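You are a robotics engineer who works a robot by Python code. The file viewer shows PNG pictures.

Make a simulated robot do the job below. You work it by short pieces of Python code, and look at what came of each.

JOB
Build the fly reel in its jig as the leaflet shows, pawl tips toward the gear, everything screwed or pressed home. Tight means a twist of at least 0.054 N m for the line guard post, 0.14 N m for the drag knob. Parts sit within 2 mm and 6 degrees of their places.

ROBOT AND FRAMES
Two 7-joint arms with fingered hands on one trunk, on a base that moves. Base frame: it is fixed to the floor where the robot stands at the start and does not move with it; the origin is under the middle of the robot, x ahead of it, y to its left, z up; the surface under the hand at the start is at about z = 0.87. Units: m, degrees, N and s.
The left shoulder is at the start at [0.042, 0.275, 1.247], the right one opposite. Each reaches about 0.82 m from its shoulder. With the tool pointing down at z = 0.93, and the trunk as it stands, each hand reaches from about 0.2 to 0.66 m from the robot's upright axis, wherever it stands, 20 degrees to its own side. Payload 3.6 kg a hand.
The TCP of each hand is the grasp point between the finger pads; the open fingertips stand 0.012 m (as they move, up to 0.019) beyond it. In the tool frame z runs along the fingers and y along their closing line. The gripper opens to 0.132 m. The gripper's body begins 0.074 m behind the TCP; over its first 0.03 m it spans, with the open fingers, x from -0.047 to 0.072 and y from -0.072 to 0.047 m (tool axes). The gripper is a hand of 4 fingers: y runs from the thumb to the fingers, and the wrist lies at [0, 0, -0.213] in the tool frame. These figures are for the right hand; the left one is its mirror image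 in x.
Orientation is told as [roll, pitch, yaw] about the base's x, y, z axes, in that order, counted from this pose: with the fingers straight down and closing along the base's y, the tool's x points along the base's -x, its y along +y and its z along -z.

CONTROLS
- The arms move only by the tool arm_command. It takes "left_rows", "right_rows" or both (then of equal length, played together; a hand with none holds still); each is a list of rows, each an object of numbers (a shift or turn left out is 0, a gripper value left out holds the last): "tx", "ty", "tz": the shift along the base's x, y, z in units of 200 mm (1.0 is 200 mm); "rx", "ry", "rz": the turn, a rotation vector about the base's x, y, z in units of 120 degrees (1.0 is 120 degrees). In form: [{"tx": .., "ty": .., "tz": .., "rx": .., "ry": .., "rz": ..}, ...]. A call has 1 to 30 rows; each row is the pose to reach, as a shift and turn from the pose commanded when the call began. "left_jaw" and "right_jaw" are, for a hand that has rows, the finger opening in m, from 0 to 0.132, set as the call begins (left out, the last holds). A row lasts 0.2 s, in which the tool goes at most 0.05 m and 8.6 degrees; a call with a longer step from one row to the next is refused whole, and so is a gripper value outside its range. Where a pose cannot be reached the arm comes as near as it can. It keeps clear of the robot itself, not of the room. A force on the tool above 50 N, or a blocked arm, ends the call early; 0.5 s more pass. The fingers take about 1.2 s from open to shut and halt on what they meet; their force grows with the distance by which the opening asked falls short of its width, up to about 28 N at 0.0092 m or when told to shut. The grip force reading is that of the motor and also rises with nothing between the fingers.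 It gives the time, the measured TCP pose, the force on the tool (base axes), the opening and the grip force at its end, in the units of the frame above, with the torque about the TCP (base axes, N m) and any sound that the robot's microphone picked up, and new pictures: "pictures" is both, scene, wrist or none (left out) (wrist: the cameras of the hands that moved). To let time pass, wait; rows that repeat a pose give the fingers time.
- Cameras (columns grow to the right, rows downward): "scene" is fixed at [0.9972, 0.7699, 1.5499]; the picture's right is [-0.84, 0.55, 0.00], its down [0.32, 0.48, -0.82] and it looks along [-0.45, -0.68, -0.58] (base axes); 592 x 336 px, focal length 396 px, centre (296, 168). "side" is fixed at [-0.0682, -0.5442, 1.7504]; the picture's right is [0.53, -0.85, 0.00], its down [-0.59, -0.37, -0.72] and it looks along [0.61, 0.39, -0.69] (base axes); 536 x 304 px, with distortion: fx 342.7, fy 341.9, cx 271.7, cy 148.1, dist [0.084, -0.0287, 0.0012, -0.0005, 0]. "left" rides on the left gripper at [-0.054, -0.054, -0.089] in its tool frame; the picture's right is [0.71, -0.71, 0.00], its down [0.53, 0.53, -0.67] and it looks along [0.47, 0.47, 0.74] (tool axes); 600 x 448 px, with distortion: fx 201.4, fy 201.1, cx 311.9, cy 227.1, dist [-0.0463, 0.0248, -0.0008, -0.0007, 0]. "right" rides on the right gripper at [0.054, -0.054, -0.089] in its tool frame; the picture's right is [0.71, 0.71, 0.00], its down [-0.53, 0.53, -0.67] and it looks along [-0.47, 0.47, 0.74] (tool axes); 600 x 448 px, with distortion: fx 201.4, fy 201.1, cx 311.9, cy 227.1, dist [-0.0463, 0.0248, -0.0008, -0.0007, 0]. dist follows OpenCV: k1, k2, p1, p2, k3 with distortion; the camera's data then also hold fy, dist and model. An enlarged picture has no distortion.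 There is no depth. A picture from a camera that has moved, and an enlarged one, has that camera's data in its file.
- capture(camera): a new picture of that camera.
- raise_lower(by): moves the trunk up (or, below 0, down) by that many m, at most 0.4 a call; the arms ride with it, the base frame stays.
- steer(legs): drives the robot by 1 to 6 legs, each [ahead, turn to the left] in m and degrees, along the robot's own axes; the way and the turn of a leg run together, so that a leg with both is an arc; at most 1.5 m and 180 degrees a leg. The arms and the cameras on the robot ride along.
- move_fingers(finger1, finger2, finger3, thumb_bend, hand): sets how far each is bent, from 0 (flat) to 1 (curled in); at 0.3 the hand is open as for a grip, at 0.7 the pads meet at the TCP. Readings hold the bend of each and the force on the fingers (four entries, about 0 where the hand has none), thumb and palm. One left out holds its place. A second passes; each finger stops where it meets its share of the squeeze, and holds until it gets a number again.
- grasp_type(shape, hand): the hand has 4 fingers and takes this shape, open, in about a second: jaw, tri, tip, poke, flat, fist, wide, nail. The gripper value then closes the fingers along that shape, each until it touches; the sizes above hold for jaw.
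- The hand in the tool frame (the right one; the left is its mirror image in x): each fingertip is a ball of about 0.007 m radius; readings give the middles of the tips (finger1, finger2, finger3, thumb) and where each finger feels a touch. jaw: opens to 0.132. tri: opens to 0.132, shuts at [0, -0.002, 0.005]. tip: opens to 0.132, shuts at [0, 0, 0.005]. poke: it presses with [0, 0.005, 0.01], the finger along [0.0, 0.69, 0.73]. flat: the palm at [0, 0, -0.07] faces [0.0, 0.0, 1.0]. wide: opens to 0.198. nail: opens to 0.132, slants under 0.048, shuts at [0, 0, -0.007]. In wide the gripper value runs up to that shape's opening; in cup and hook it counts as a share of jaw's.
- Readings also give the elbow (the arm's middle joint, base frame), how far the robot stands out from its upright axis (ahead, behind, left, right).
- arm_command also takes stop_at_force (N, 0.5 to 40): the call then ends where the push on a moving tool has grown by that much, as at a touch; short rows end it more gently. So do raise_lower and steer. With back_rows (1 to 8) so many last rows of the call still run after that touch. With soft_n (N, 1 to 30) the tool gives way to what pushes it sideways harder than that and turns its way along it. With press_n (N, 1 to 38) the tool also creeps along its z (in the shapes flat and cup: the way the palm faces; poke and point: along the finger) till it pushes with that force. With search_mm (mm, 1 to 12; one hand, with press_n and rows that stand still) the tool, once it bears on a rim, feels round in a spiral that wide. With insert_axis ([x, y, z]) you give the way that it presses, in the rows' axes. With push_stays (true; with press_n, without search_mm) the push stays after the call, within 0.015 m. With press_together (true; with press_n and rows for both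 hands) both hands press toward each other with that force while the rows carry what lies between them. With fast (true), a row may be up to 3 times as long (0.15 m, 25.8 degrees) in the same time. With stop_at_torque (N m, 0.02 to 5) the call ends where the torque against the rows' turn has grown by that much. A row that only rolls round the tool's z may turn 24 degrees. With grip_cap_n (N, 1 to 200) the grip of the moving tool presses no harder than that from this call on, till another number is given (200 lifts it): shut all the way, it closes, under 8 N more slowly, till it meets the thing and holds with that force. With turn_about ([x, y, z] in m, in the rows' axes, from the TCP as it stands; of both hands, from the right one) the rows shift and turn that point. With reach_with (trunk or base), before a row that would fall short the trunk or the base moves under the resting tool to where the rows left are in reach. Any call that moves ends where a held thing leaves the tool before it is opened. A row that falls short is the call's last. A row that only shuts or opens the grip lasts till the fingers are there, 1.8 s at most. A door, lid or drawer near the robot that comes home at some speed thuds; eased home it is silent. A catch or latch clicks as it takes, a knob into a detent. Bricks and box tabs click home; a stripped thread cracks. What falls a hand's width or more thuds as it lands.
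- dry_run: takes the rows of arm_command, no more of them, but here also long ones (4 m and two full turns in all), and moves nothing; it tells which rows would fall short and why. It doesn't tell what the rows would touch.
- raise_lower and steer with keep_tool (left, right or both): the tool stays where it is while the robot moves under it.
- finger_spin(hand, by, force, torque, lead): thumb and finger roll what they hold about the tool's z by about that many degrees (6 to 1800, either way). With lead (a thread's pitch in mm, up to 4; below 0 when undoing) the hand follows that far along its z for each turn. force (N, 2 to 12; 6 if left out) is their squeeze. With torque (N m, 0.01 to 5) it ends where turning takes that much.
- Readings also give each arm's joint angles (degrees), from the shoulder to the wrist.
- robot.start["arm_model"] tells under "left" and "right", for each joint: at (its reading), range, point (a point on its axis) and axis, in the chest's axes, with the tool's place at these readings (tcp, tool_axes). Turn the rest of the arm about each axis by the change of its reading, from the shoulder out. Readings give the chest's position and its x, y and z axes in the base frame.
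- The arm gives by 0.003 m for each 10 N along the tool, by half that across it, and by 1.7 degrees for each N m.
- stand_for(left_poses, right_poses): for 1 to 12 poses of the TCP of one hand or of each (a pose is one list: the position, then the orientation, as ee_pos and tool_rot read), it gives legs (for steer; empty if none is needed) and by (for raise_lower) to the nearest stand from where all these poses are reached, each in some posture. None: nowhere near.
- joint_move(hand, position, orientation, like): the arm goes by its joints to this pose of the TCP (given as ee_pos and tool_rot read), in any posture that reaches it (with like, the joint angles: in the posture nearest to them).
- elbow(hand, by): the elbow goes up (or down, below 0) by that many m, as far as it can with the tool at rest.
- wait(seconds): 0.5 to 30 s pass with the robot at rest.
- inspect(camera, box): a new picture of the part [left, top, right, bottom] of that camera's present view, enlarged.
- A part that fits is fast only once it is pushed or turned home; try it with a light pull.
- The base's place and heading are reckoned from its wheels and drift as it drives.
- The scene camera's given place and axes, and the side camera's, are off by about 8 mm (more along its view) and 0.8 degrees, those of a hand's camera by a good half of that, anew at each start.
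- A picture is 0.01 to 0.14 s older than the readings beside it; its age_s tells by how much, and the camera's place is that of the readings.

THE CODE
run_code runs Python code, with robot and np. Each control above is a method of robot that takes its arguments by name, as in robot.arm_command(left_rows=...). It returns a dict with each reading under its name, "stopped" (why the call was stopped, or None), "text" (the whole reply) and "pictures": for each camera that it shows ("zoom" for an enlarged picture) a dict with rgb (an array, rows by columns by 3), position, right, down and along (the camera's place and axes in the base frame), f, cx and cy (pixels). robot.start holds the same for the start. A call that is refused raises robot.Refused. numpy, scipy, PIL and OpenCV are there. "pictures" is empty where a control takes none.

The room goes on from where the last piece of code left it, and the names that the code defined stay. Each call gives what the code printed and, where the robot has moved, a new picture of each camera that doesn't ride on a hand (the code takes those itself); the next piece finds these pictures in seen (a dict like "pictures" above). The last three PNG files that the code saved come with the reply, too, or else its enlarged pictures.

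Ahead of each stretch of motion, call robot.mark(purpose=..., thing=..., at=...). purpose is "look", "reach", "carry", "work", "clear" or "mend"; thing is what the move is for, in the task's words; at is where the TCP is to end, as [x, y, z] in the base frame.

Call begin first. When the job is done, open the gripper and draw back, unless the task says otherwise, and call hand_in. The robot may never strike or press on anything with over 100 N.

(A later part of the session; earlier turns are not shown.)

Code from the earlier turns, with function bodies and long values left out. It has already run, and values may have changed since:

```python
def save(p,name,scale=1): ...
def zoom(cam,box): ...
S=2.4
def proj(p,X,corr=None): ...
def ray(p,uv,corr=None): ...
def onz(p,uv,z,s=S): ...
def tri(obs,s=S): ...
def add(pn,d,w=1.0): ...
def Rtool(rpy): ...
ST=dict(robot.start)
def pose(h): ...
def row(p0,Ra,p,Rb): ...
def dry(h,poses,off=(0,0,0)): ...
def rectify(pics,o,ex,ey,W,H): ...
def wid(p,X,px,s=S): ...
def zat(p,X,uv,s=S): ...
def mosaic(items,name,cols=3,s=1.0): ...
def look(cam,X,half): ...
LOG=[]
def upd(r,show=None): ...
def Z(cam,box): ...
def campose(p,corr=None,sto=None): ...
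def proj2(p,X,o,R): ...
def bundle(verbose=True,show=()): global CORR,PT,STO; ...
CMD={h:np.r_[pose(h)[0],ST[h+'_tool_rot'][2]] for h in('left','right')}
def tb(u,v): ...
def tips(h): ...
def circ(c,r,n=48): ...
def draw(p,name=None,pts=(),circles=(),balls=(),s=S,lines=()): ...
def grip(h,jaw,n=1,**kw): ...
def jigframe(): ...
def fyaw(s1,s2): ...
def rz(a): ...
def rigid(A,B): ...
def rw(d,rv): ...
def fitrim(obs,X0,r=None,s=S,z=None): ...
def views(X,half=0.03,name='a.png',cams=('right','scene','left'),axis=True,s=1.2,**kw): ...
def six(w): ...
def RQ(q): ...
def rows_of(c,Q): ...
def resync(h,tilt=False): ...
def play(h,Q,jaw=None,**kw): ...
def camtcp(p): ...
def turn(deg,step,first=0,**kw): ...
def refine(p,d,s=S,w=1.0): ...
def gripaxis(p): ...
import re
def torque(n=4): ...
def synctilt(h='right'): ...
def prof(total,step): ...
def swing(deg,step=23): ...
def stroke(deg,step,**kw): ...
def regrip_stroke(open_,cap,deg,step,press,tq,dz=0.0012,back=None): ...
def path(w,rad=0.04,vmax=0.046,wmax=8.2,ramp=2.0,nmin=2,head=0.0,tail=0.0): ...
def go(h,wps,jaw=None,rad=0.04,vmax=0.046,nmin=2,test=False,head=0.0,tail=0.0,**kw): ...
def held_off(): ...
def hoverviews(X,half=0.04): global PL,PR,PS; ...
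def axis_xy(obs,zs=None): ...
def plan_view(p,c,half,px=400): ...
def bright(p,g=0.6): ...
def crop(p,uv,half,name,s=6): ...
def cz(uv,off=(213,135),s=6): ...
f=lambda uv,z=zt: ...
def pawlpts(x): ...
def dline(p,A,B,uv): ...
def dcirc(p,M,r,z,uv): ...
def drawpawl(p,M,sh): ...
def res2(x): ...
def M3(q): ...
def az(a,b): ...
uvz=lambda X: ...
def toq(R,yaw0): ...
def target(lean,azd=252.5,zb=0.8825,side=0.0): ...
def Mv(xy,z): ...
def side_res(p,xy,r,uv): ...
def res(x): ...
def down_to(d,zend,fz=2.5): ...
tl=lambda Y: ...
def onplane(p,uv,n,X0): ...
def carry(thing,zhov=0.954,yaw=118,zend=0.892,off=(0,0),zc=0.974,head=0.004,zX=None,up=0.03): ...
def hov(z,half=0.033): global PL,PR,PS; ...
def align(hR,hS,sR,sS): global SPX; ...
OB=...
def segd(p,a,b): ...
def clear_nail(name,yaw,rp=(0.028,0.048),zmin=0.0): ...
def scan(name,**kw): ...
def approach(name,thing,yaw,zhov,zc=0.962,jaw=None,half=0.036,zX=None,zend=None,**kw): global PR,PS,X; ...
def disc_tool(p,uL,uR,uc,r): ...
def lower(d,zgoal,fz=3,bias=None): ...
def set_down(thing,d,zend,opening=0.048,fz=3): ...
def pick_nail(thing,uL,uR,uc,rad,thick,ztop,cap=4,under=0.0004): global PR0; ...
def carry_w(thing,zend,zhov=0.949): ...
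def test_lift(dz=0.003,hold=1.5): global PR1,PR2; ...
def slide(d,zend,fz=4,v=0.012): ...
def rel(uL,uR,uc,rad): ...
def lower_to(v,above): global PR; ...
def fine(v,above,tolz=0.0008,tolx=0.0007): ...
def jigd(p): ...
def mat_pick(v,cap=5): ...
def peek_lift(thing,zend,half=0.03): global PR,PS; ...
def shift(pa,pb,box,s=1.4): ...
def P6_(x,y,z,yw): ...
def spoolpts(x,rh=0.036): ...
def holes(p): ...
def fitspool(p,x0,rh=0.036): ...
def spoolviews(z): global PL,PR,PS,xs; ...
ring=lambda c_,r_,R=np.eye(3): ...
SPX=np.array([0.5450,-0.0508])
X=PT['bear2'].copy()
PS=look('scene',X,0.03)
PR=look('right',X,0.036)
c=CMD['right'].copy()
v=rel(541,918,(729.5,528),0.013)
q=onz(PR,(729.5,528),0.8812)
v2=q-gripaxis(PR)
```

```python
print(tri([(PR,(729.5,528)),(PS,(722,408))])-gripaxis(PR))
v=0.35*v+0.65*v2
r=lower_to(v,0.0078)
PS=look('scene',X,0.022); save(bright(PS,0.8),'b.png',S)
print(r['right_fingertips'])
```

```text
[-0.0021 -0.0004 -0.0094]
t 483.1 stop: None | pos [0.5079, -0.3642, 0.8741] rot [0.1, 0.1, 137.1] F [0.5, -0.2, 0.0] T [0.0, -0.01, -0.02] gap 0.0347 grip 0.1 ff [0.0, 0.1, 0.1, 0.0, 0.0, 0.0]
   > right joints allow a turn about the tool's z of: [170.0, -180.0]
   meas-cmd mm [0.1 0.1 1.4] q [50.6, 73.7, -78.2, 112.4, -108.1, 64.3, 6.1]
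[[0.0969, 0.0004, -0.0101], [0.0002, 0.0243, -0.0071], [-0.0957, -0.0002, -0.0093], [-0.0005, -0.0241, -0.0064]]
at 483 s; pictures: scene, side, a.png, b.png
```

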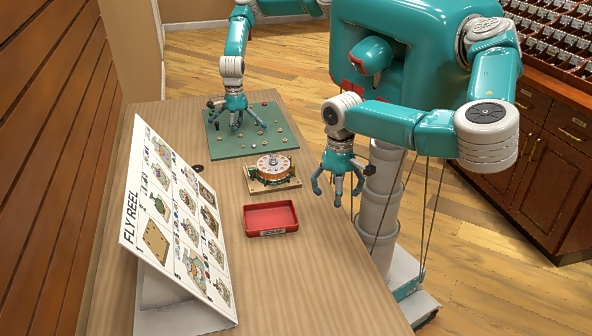

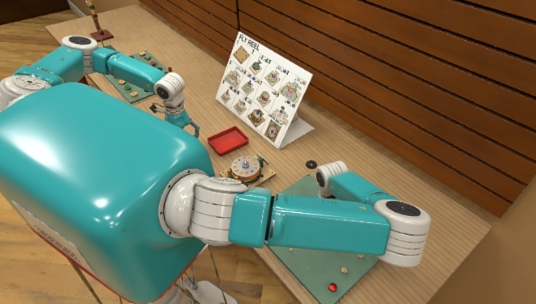

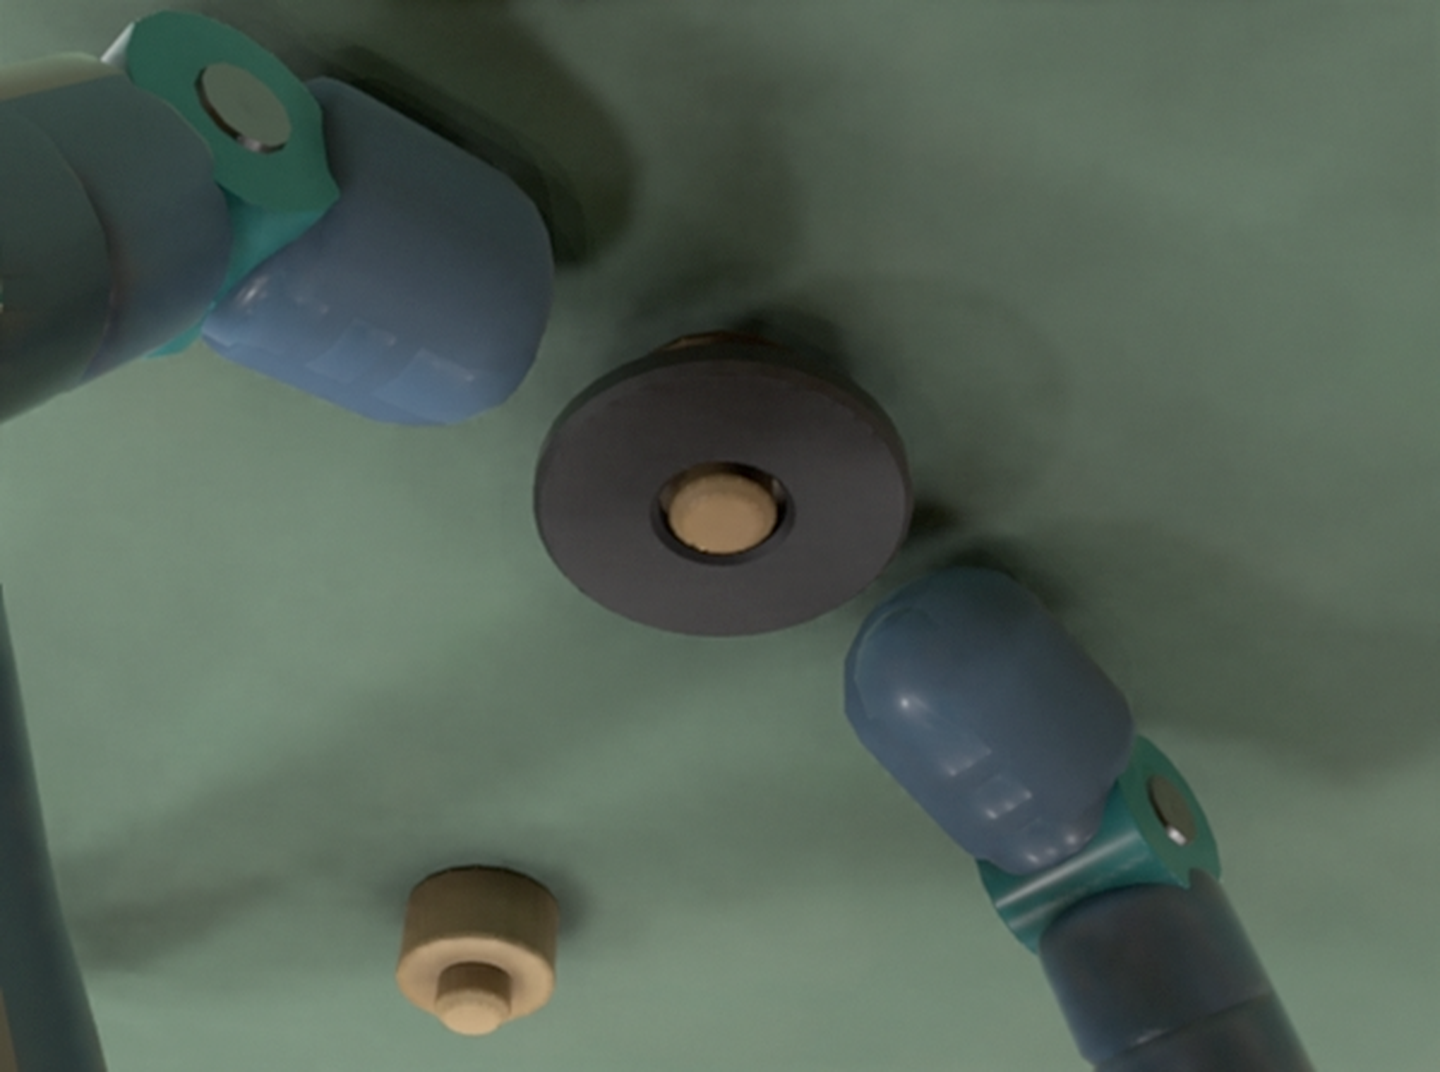

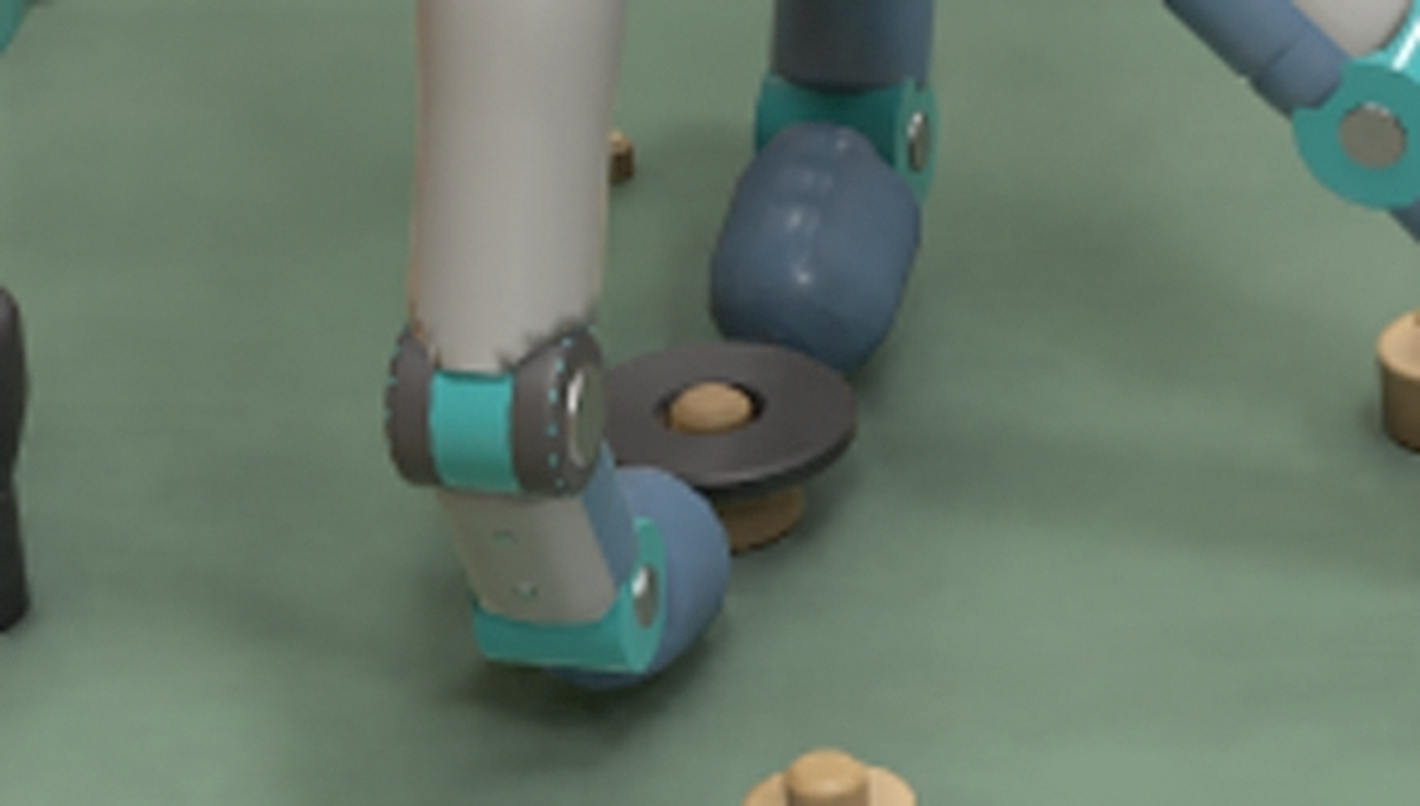

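```python
v=rel(534,913,(723,513),0.013)
q=onz(PR,(723,513),0.8812); tc=gripaxis(PR); v2=q-tc; Ra=pose('right')[1]; print(q,tc,(v2@Ra*1000).round(2))
t3=tri([(PR,(723,513)),(PS,(710,407))]); print('tri',t3,((t3-tc)@Ra*1000).round(2))
tp=[tc+Ra@np.array(a) for a in ST['right_fingertips']]
draw(bright(PS,0.8),'b.png',balls=[tp[1],tp[3]],pts=[tp[1],tp[3],(tp[1]+tp[3])/2,t3,t3-[0,0,0.0015]],lines=[(tp[1],tp[3])])
draw(bright(PR,0.8),'a.png',balls=[tp[1],tp[3]],pts=[tp[1],tp[3],(tp[1]+tp[3])/2,t3,t3-[0,0,0.0015]],lines=[(tp[1],tp[3])])
```

```text
top centre in tool mm [-0.    0.5  -6.27] base [-0.34 -0.35  6.27] disc [ 0.5093 -0.3643  0.8799]
[ 0.5105 -0.3642  0.8812] [ 0.5096 -0.364   0.8736] [ 0.85 -0.39 -7.55]
tri [ 0.5089 -0.3644  0.8803] [-0.26  0.81 -6.63]
at 483 s; pictures: b.png, a.png
```

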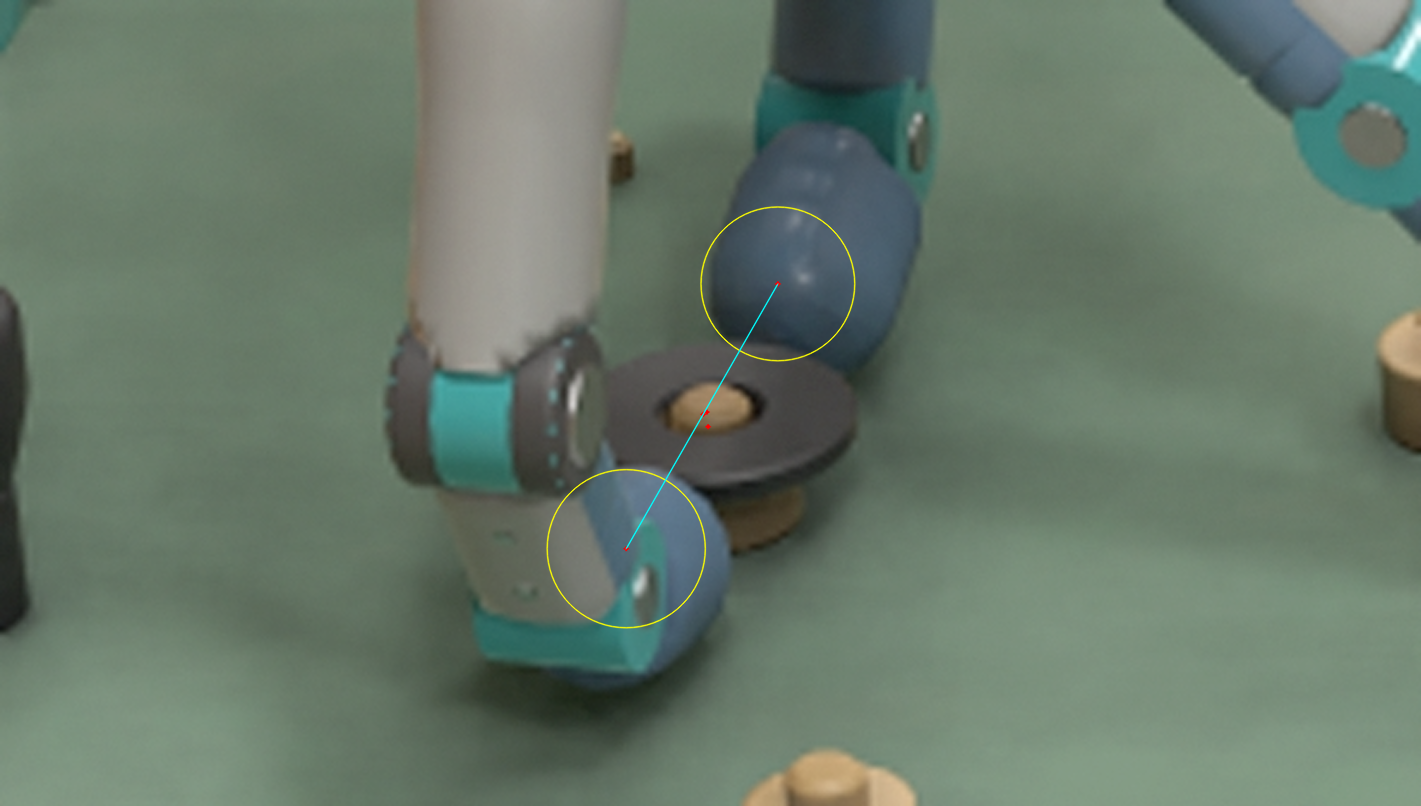

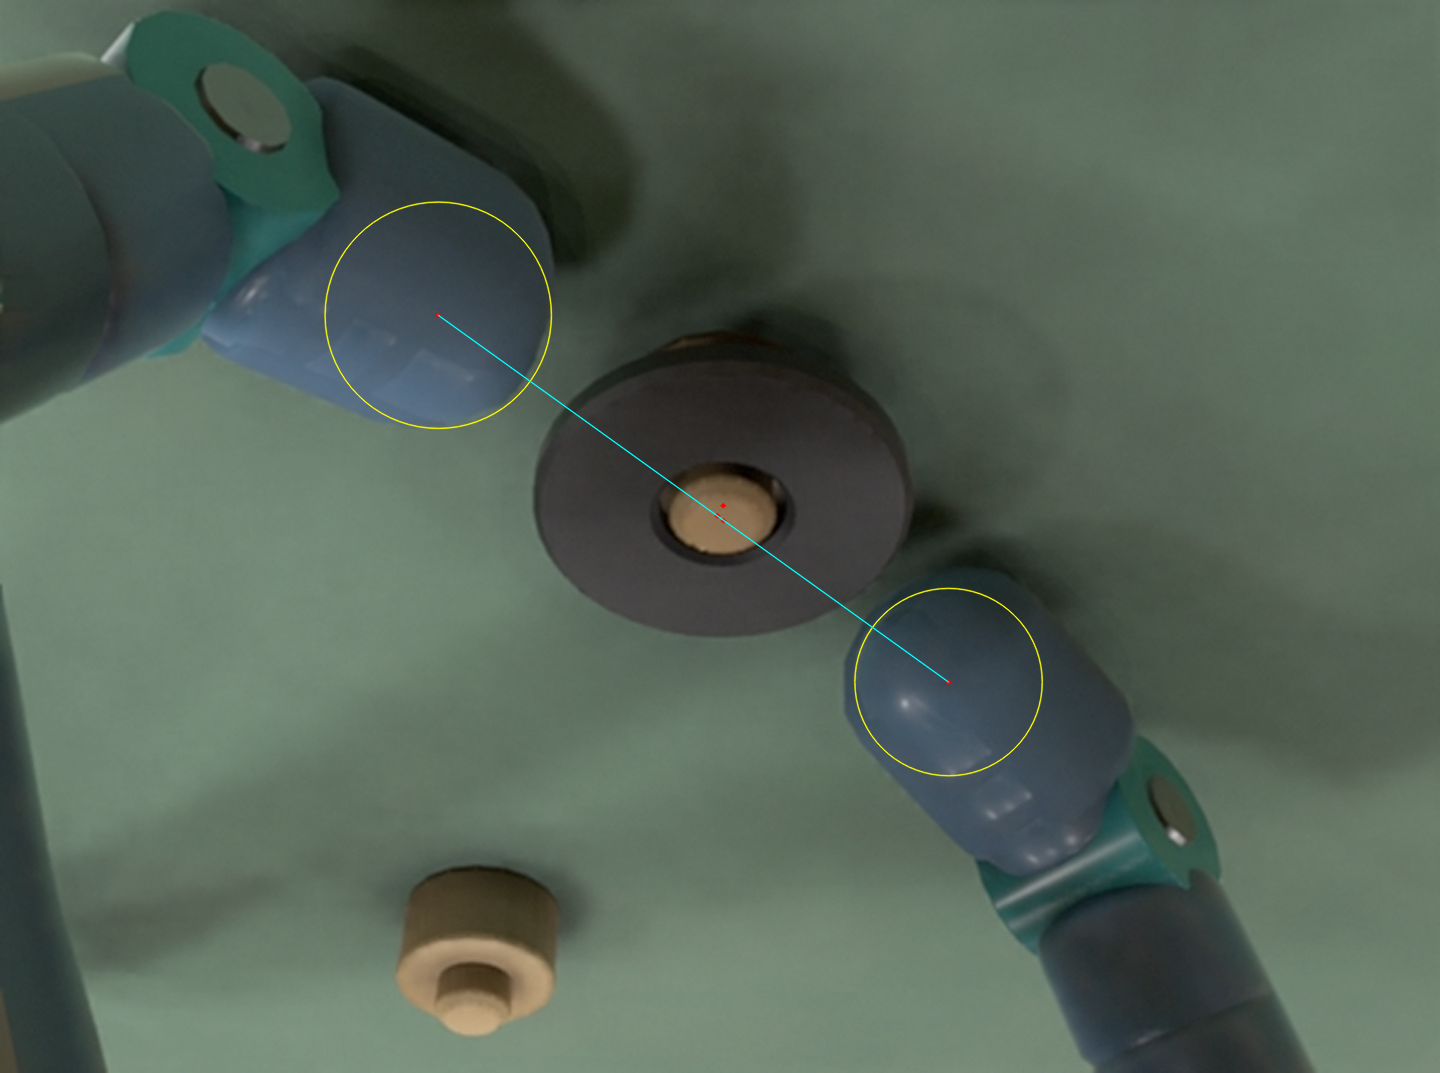

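```python
d=Ra@np.array([0.0006,-0.0002,0]); c=CMD['right'].copy(); c[:2]+=d[:2]; c[2]-=0.0007
r=play('right',np.array([c]*5),jaw=0.0,grip_cap_n=4)
if ST['right_finger_force']<3: r=grip('right',0.0,grip_cap_n=4)
print(ST['right_fingertips'])
PR=look('right',X,0.036); PS=look('scene',X,0.022); tc=gripaxis(PR); Ra=pose('right')[1]
tp=[tc+Ra@np.array(a) for a in ST['right_fingertips']]
draw(bright(PR,0.8),'a.png',balls=[tp[1],tp[3]],pts=[(tp[1]+tp[3])/2],lines=[(tp[1],tp[3])]); save(bright(PS,0.8),'b.png',S)
```

```text
t 485.2 stop: None | pos [0.5084, -0.3644, 0.8738] rot [0.1, 0.1, 137.1] F [-0.2, -1.0, 2.6] T [-0.03, 0.02, -0.05] gap 0.0217 grip 4.8 ff [1.0, 3.9, 1.3, 0.0, 2.8, 0.0]
   > left_mean force: [-0.08, -0.02, -0.02]
   > right_mean force: [-0.88, -0.84, 0.8]
   > right_touch: [[0.0861, -0.0002, 0.0046], [0.0004, 0.0122, -0.0066], [-0.087, 0.0003, 0.0023], [0.0002, -0.0132, -0.0068]]
   > right joints allow a turn about the tool's z of: [170.0, -180.0]
   meas-cmd mm [-0.   0.2  1.8] q [50.6, 73.7, -78.2, 112.3, -108.2, 64.3, 6.1]
[[0.086, 0.0005, -0.0019], [-0.0002, 0.0169, -0.0066], [-0.0872, 0.0001, -0.0019], [0.0004, -0.0175, -0.0073]]
at 485 s; pictures: scene, side, a.png, b.png
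```

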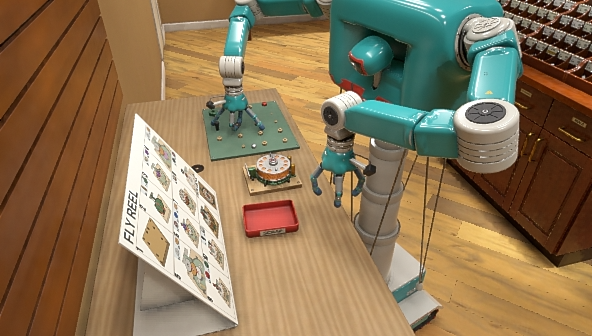

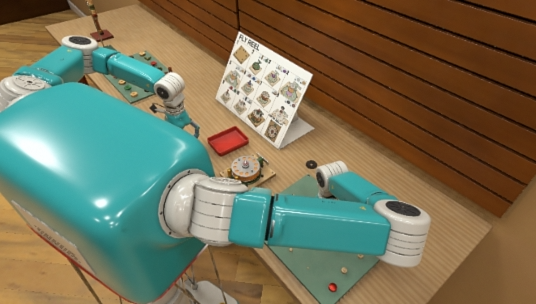

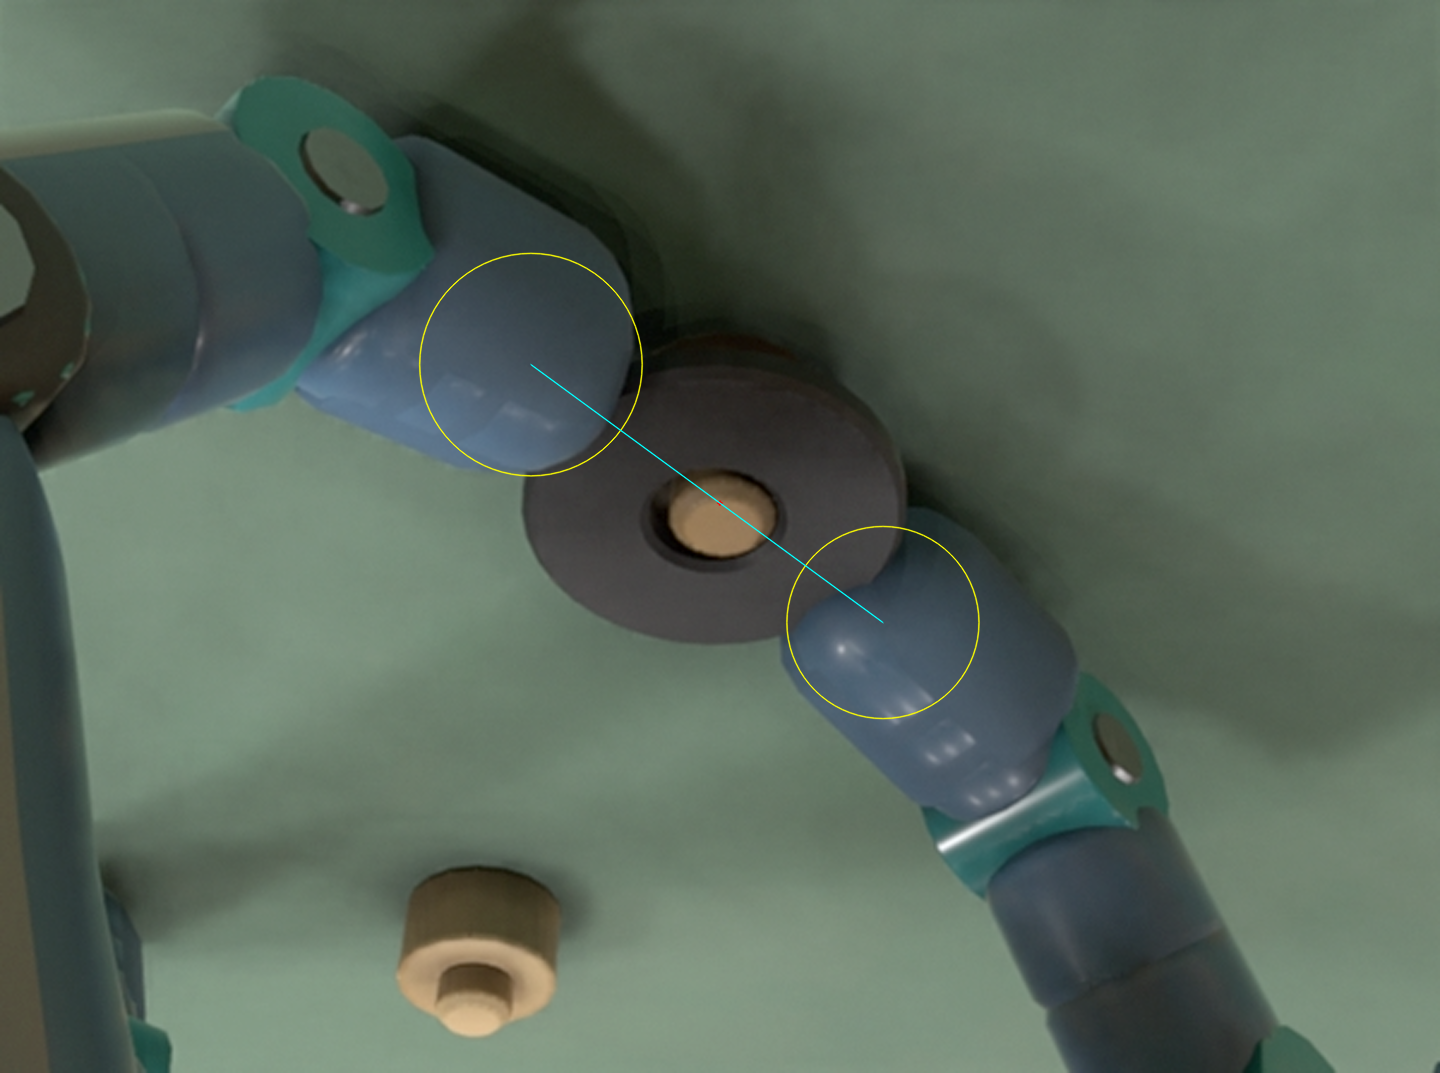

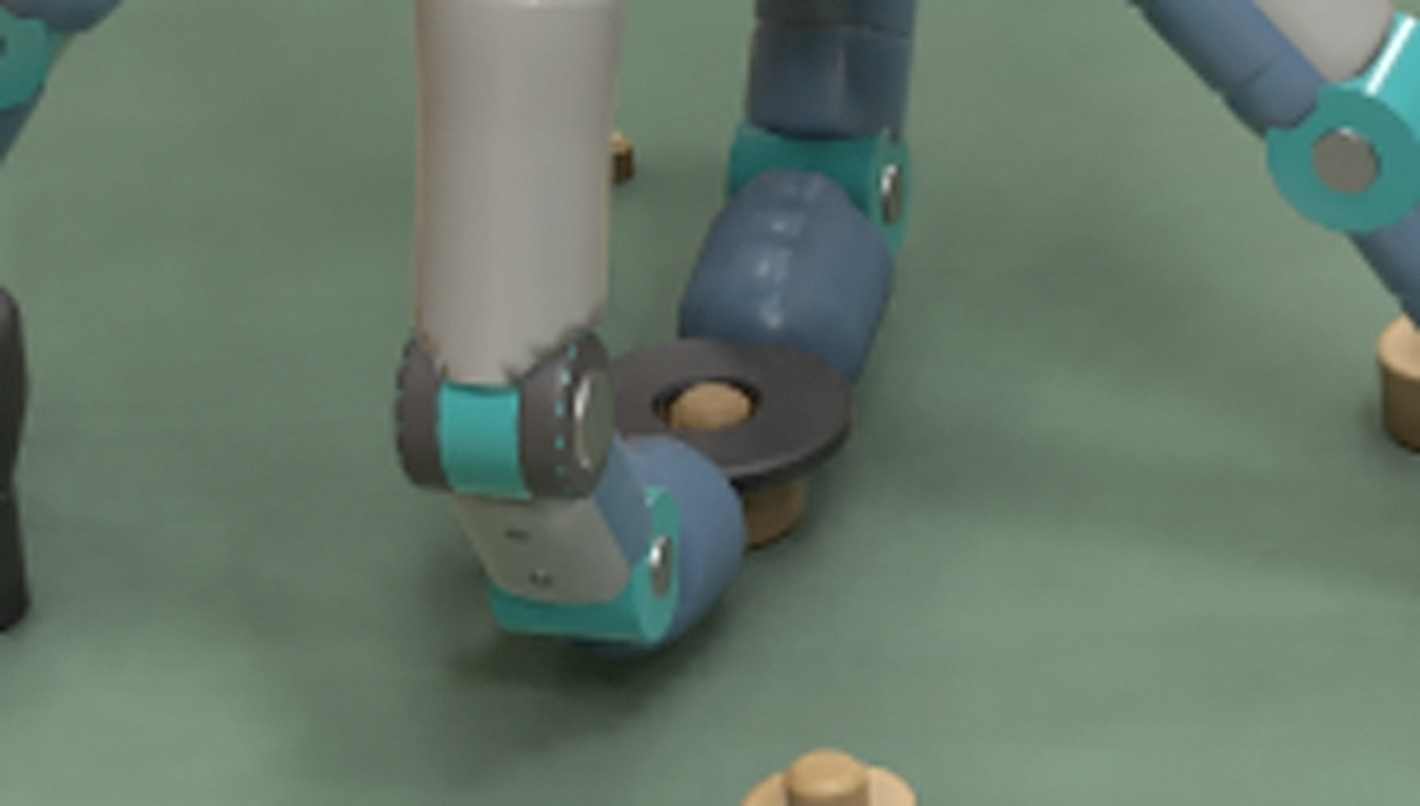

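```python
robot.mark(purpose='carry',thing='black washer',at=[SPX[0],SPX[1],0.921])
c=CMD['right'].copy()
r=play('right',np.array([c+[0,0,dz,0,0,0] for dz in (0.003,0.008,0.015,0.020)])); print(r['right_fingertips'])
Xh=pose('right')[0]+[0,0,0.008]
P7=look('right',Xh,0.03); P8=look('scene',Xh,0.016)
tc=gripaxis(P7); tp=[tc+Ra@np.array(a) for a in ST['right_fingertips']]
mosaic([draw(bright(P7,0.7),s=1.4,lines=[(tp[1],tp[3])],circles=[(tc+[0,0,0.0083],0.013)]),draw(bright(P8,0.7),s=1.4)],'b.png',2)
```

```text
t 486.6 stop: None | pos [0.5084, -0.3635, 0.8924] rot [0.1, 0.1, 137.1] F [0.1, -0.6, -0.2] T [0.01, 0.02, 0.04] gap 0.0217 grip 4.2 ff [0.1, 3.3, 0.0, 0.0, 3.3, 0.0]
   > right_touch: [-, [0.0006, 0.0123, -0.0071], -, [-0.0004, -0.0132, -0.007]]
   > right joints allow a turn about the tool's z of: [170.0, -180.0]
   meas-cmd mm [-0.   1.1  0.4] q [51.9, 75.5, -77.1, 114.5, -106.3, 66.0, 6.2]
[[0.0839, 0.0001, -0.0003], [-0.0002, 0.0169, -0.0066], [-0.0842, 0.0001, 0.0004], [0.0004, -0.0175, -0.0073]]
at 487 s; pictures: scene, side, b.png
```

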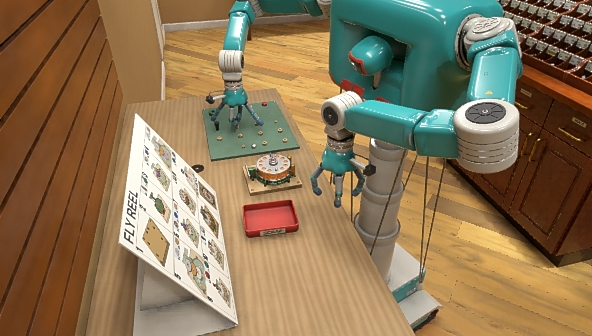

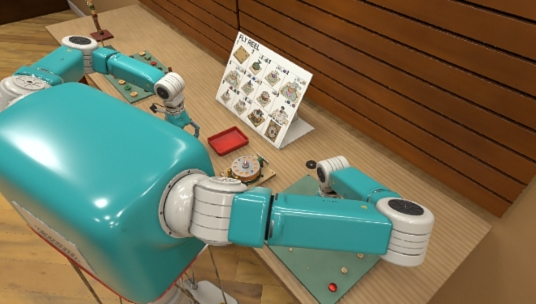

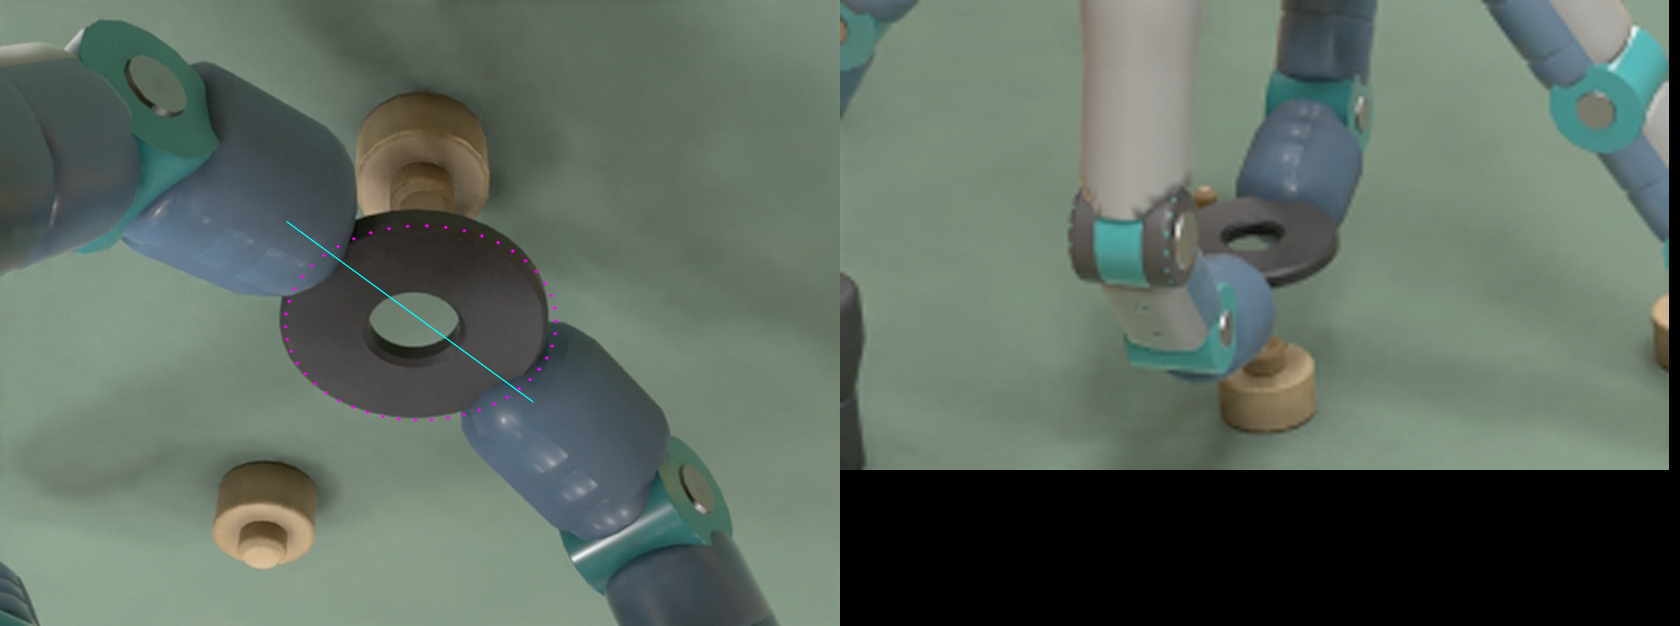

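```python
r=carry('black washer',zhov=0.944,zend=0.921,zc=0.965,head=0.006,up=0.035,zX=0.947)
OB['black']=(OB['black'][0],OB['black'][1],8,0.8815); print(r['right_touch'])
```

```text
t 489.7 stop: None | pos [0.5442, -0.0499, 0.9443] rot [0.6, 0.1, 118.3] F [-0.6, 0.3, 0.4] T [0.0, -0.04, 0.01] gap 0.0216 grip 4.2 ff [0.1, 3.2, 0.1, 0.0, 3.2, 0.0]
   > right_touch: [-, [0.0005, 0.0116, -0.0066], -, [0.0002, -0.0125, -0.0071]]
   > right joints allow a turn about the tool's z of: [130.0, -220.0]
   meas-cmd mm [-0.8  0.9  0.3] q [71.6, 26.6, -75.6, 95.9, -105.0, 85.8, 54.0]
[[0.0839, 0.0001, -0.0003], [-0.0002, 0.0169, -0.0066], [-0.0842, 0.0001, 0.0004], [0.0004, -0.0175, -0.0073]]
[None, [0.0005, 0.0116, -0.0066], None, [0.0002, -0.0125, -0.0071]]
at 490 s; pictures: scene, side, a.png, b.png, c.png
```

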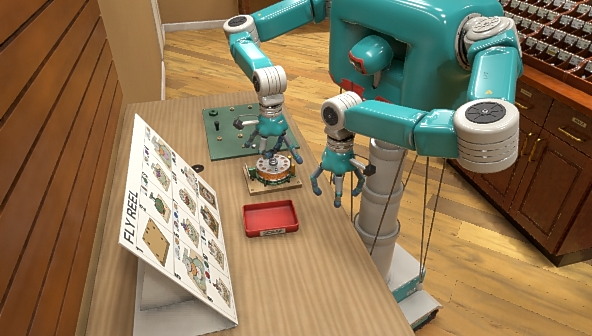

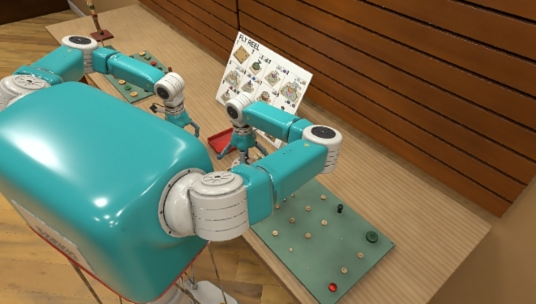

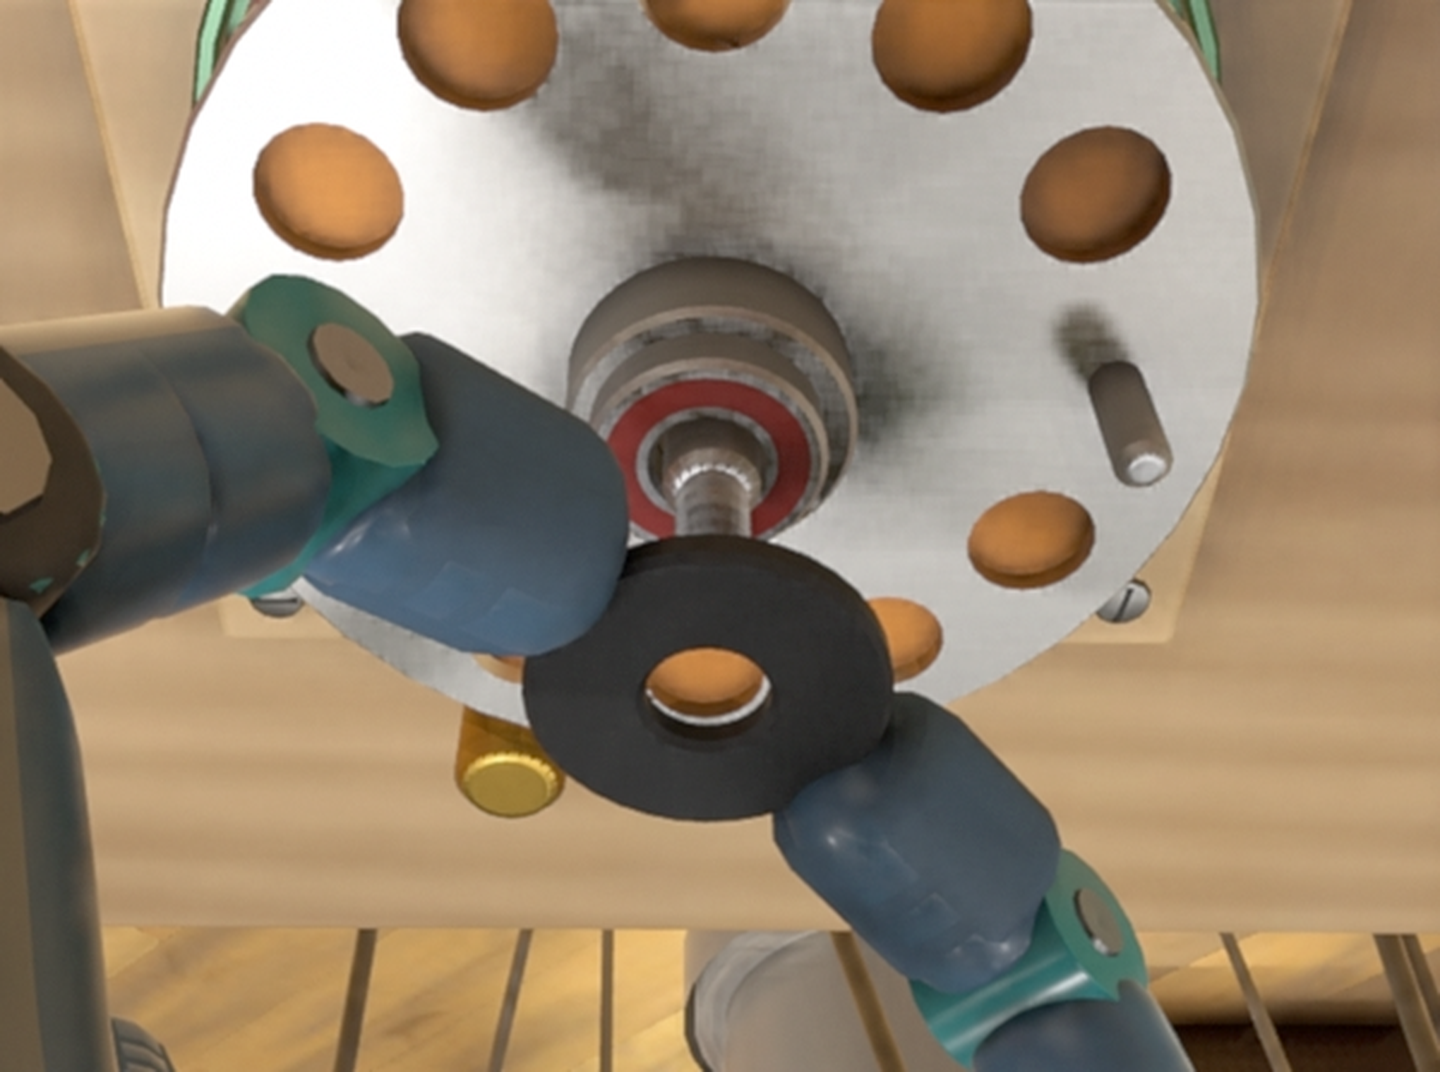

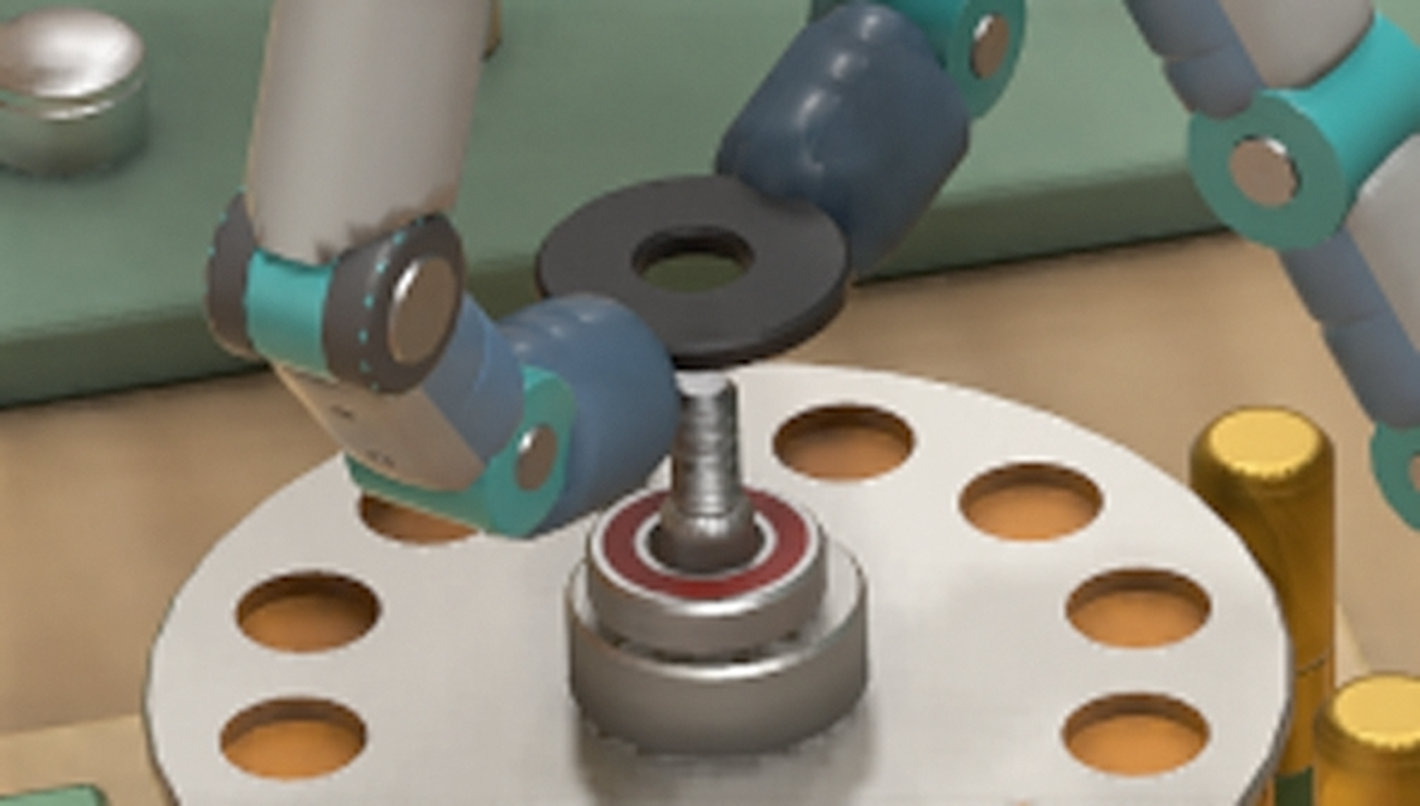

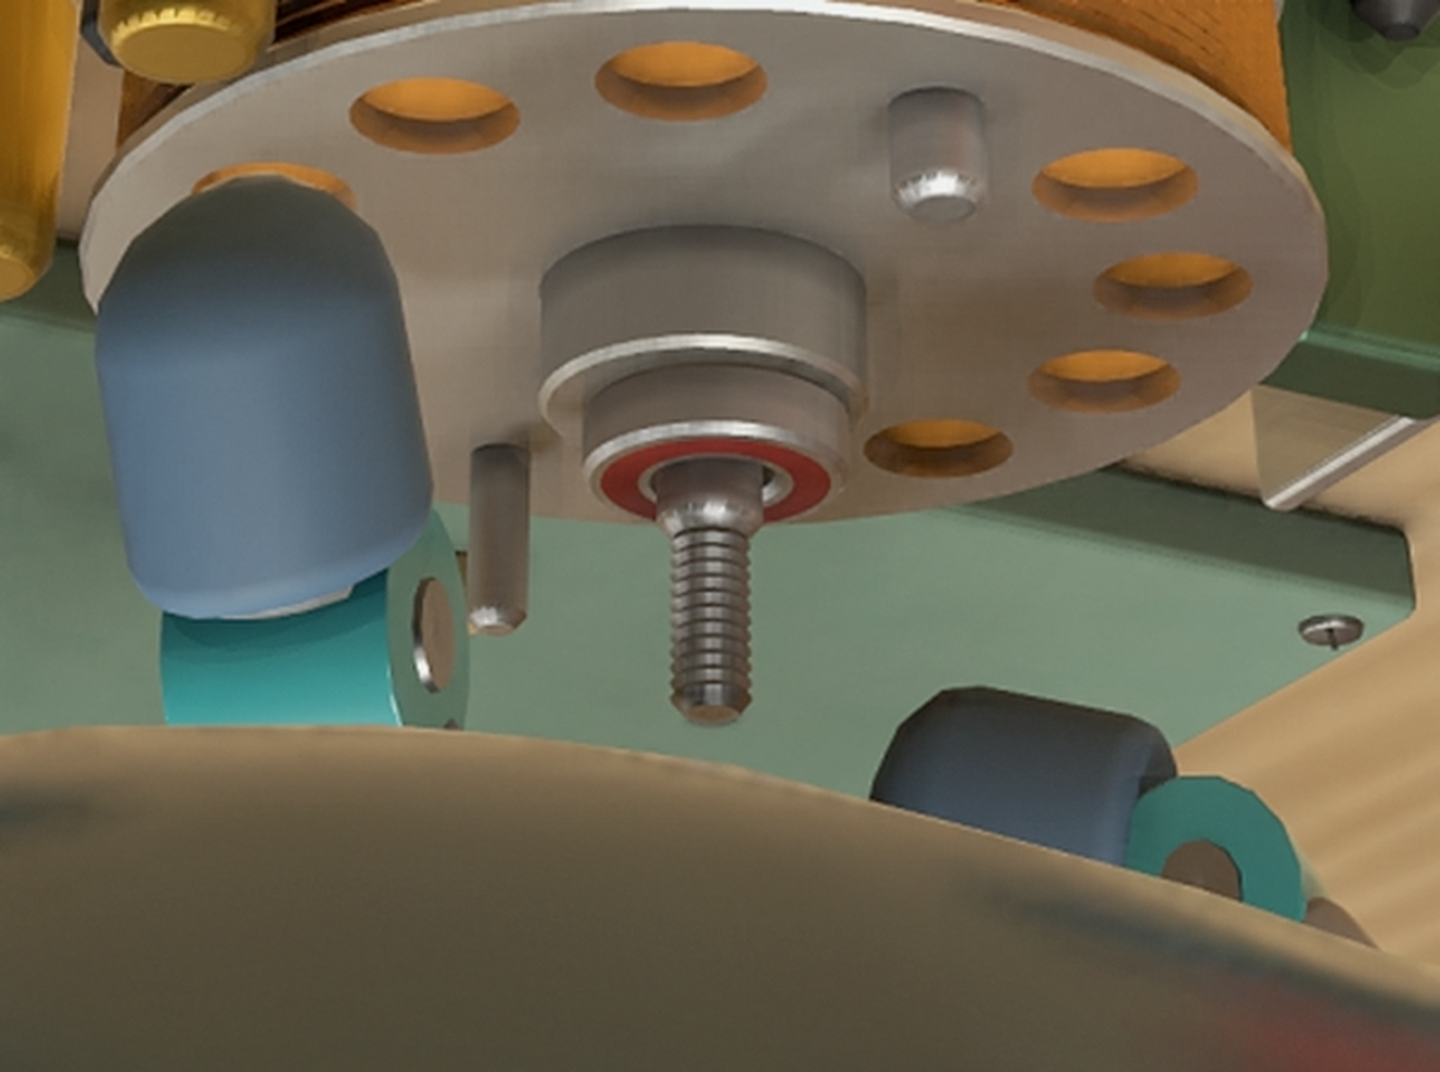

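```python
d=align((707,697),(693,259),(714,490),(708,520))
if np.linalg.norm(d)<0.004:
    ok=set_down('black washer',d,0.9218,opening=0.040,fz=3.5)
    hov(0.934)
```

```text
hole [ 0.5464 -0.0502] z 0.954 0.9537 spindle [ 0.5456 -0.0508] d mm [-0.76 -0.56] tcp [ 0.545  -0.0505  0.9452]
t 491.4 stop: None | pos [0.5446, -0.0503, 0.9233] rot [0.5, 0.1, 117.9] F [0.1, -0.2, -0.6] T [0.04, 0.02, 0.04] gap 0.0216 grip 4.0 ff [0.0, 3.3, 0.1, 0.0, 3.3, 0.0]
   > right_touch: [-, [-0.0003, 0.0119, -0.0066], -, [-0.0005, -0.013, -0.0066]]
   > right joints allow a turn about the tool's z of: [140.0, -230.0]
   meas-cmd mm [0.4 1.1 1.5] q [69.8, 25.8, -77.1, 94.4, -107.1, 84.0, 53.8]
t 493.0 stop: None | pos [0.5446, -0.0503, 0.9235] rot [0.5, 0.1, 117.9] F [-0.4, -0.1, -0.1] T [0.0, 0.01, -0.01] gap 0.0396 grip 0.0 ff [0.0, 0.1, 0.1, 0.0, 0.1, 0.0]
   > left_mean force: [-0.02, -0.28, -0.03]
   > right_mean force: [-0.12, -0.06, 0.12]
   > right joints allow a turn about the tool's z of: [140.0, -230.0]
   tips mm [[93.1, 0.5, -6.5], [-0.1, 27.6, -7.3], [-95.0, -0.4, -7.7], [0.7, -26.7, -7.8]]
at 493 s; pictures: scene, side, a.png, b.png, c.png
```

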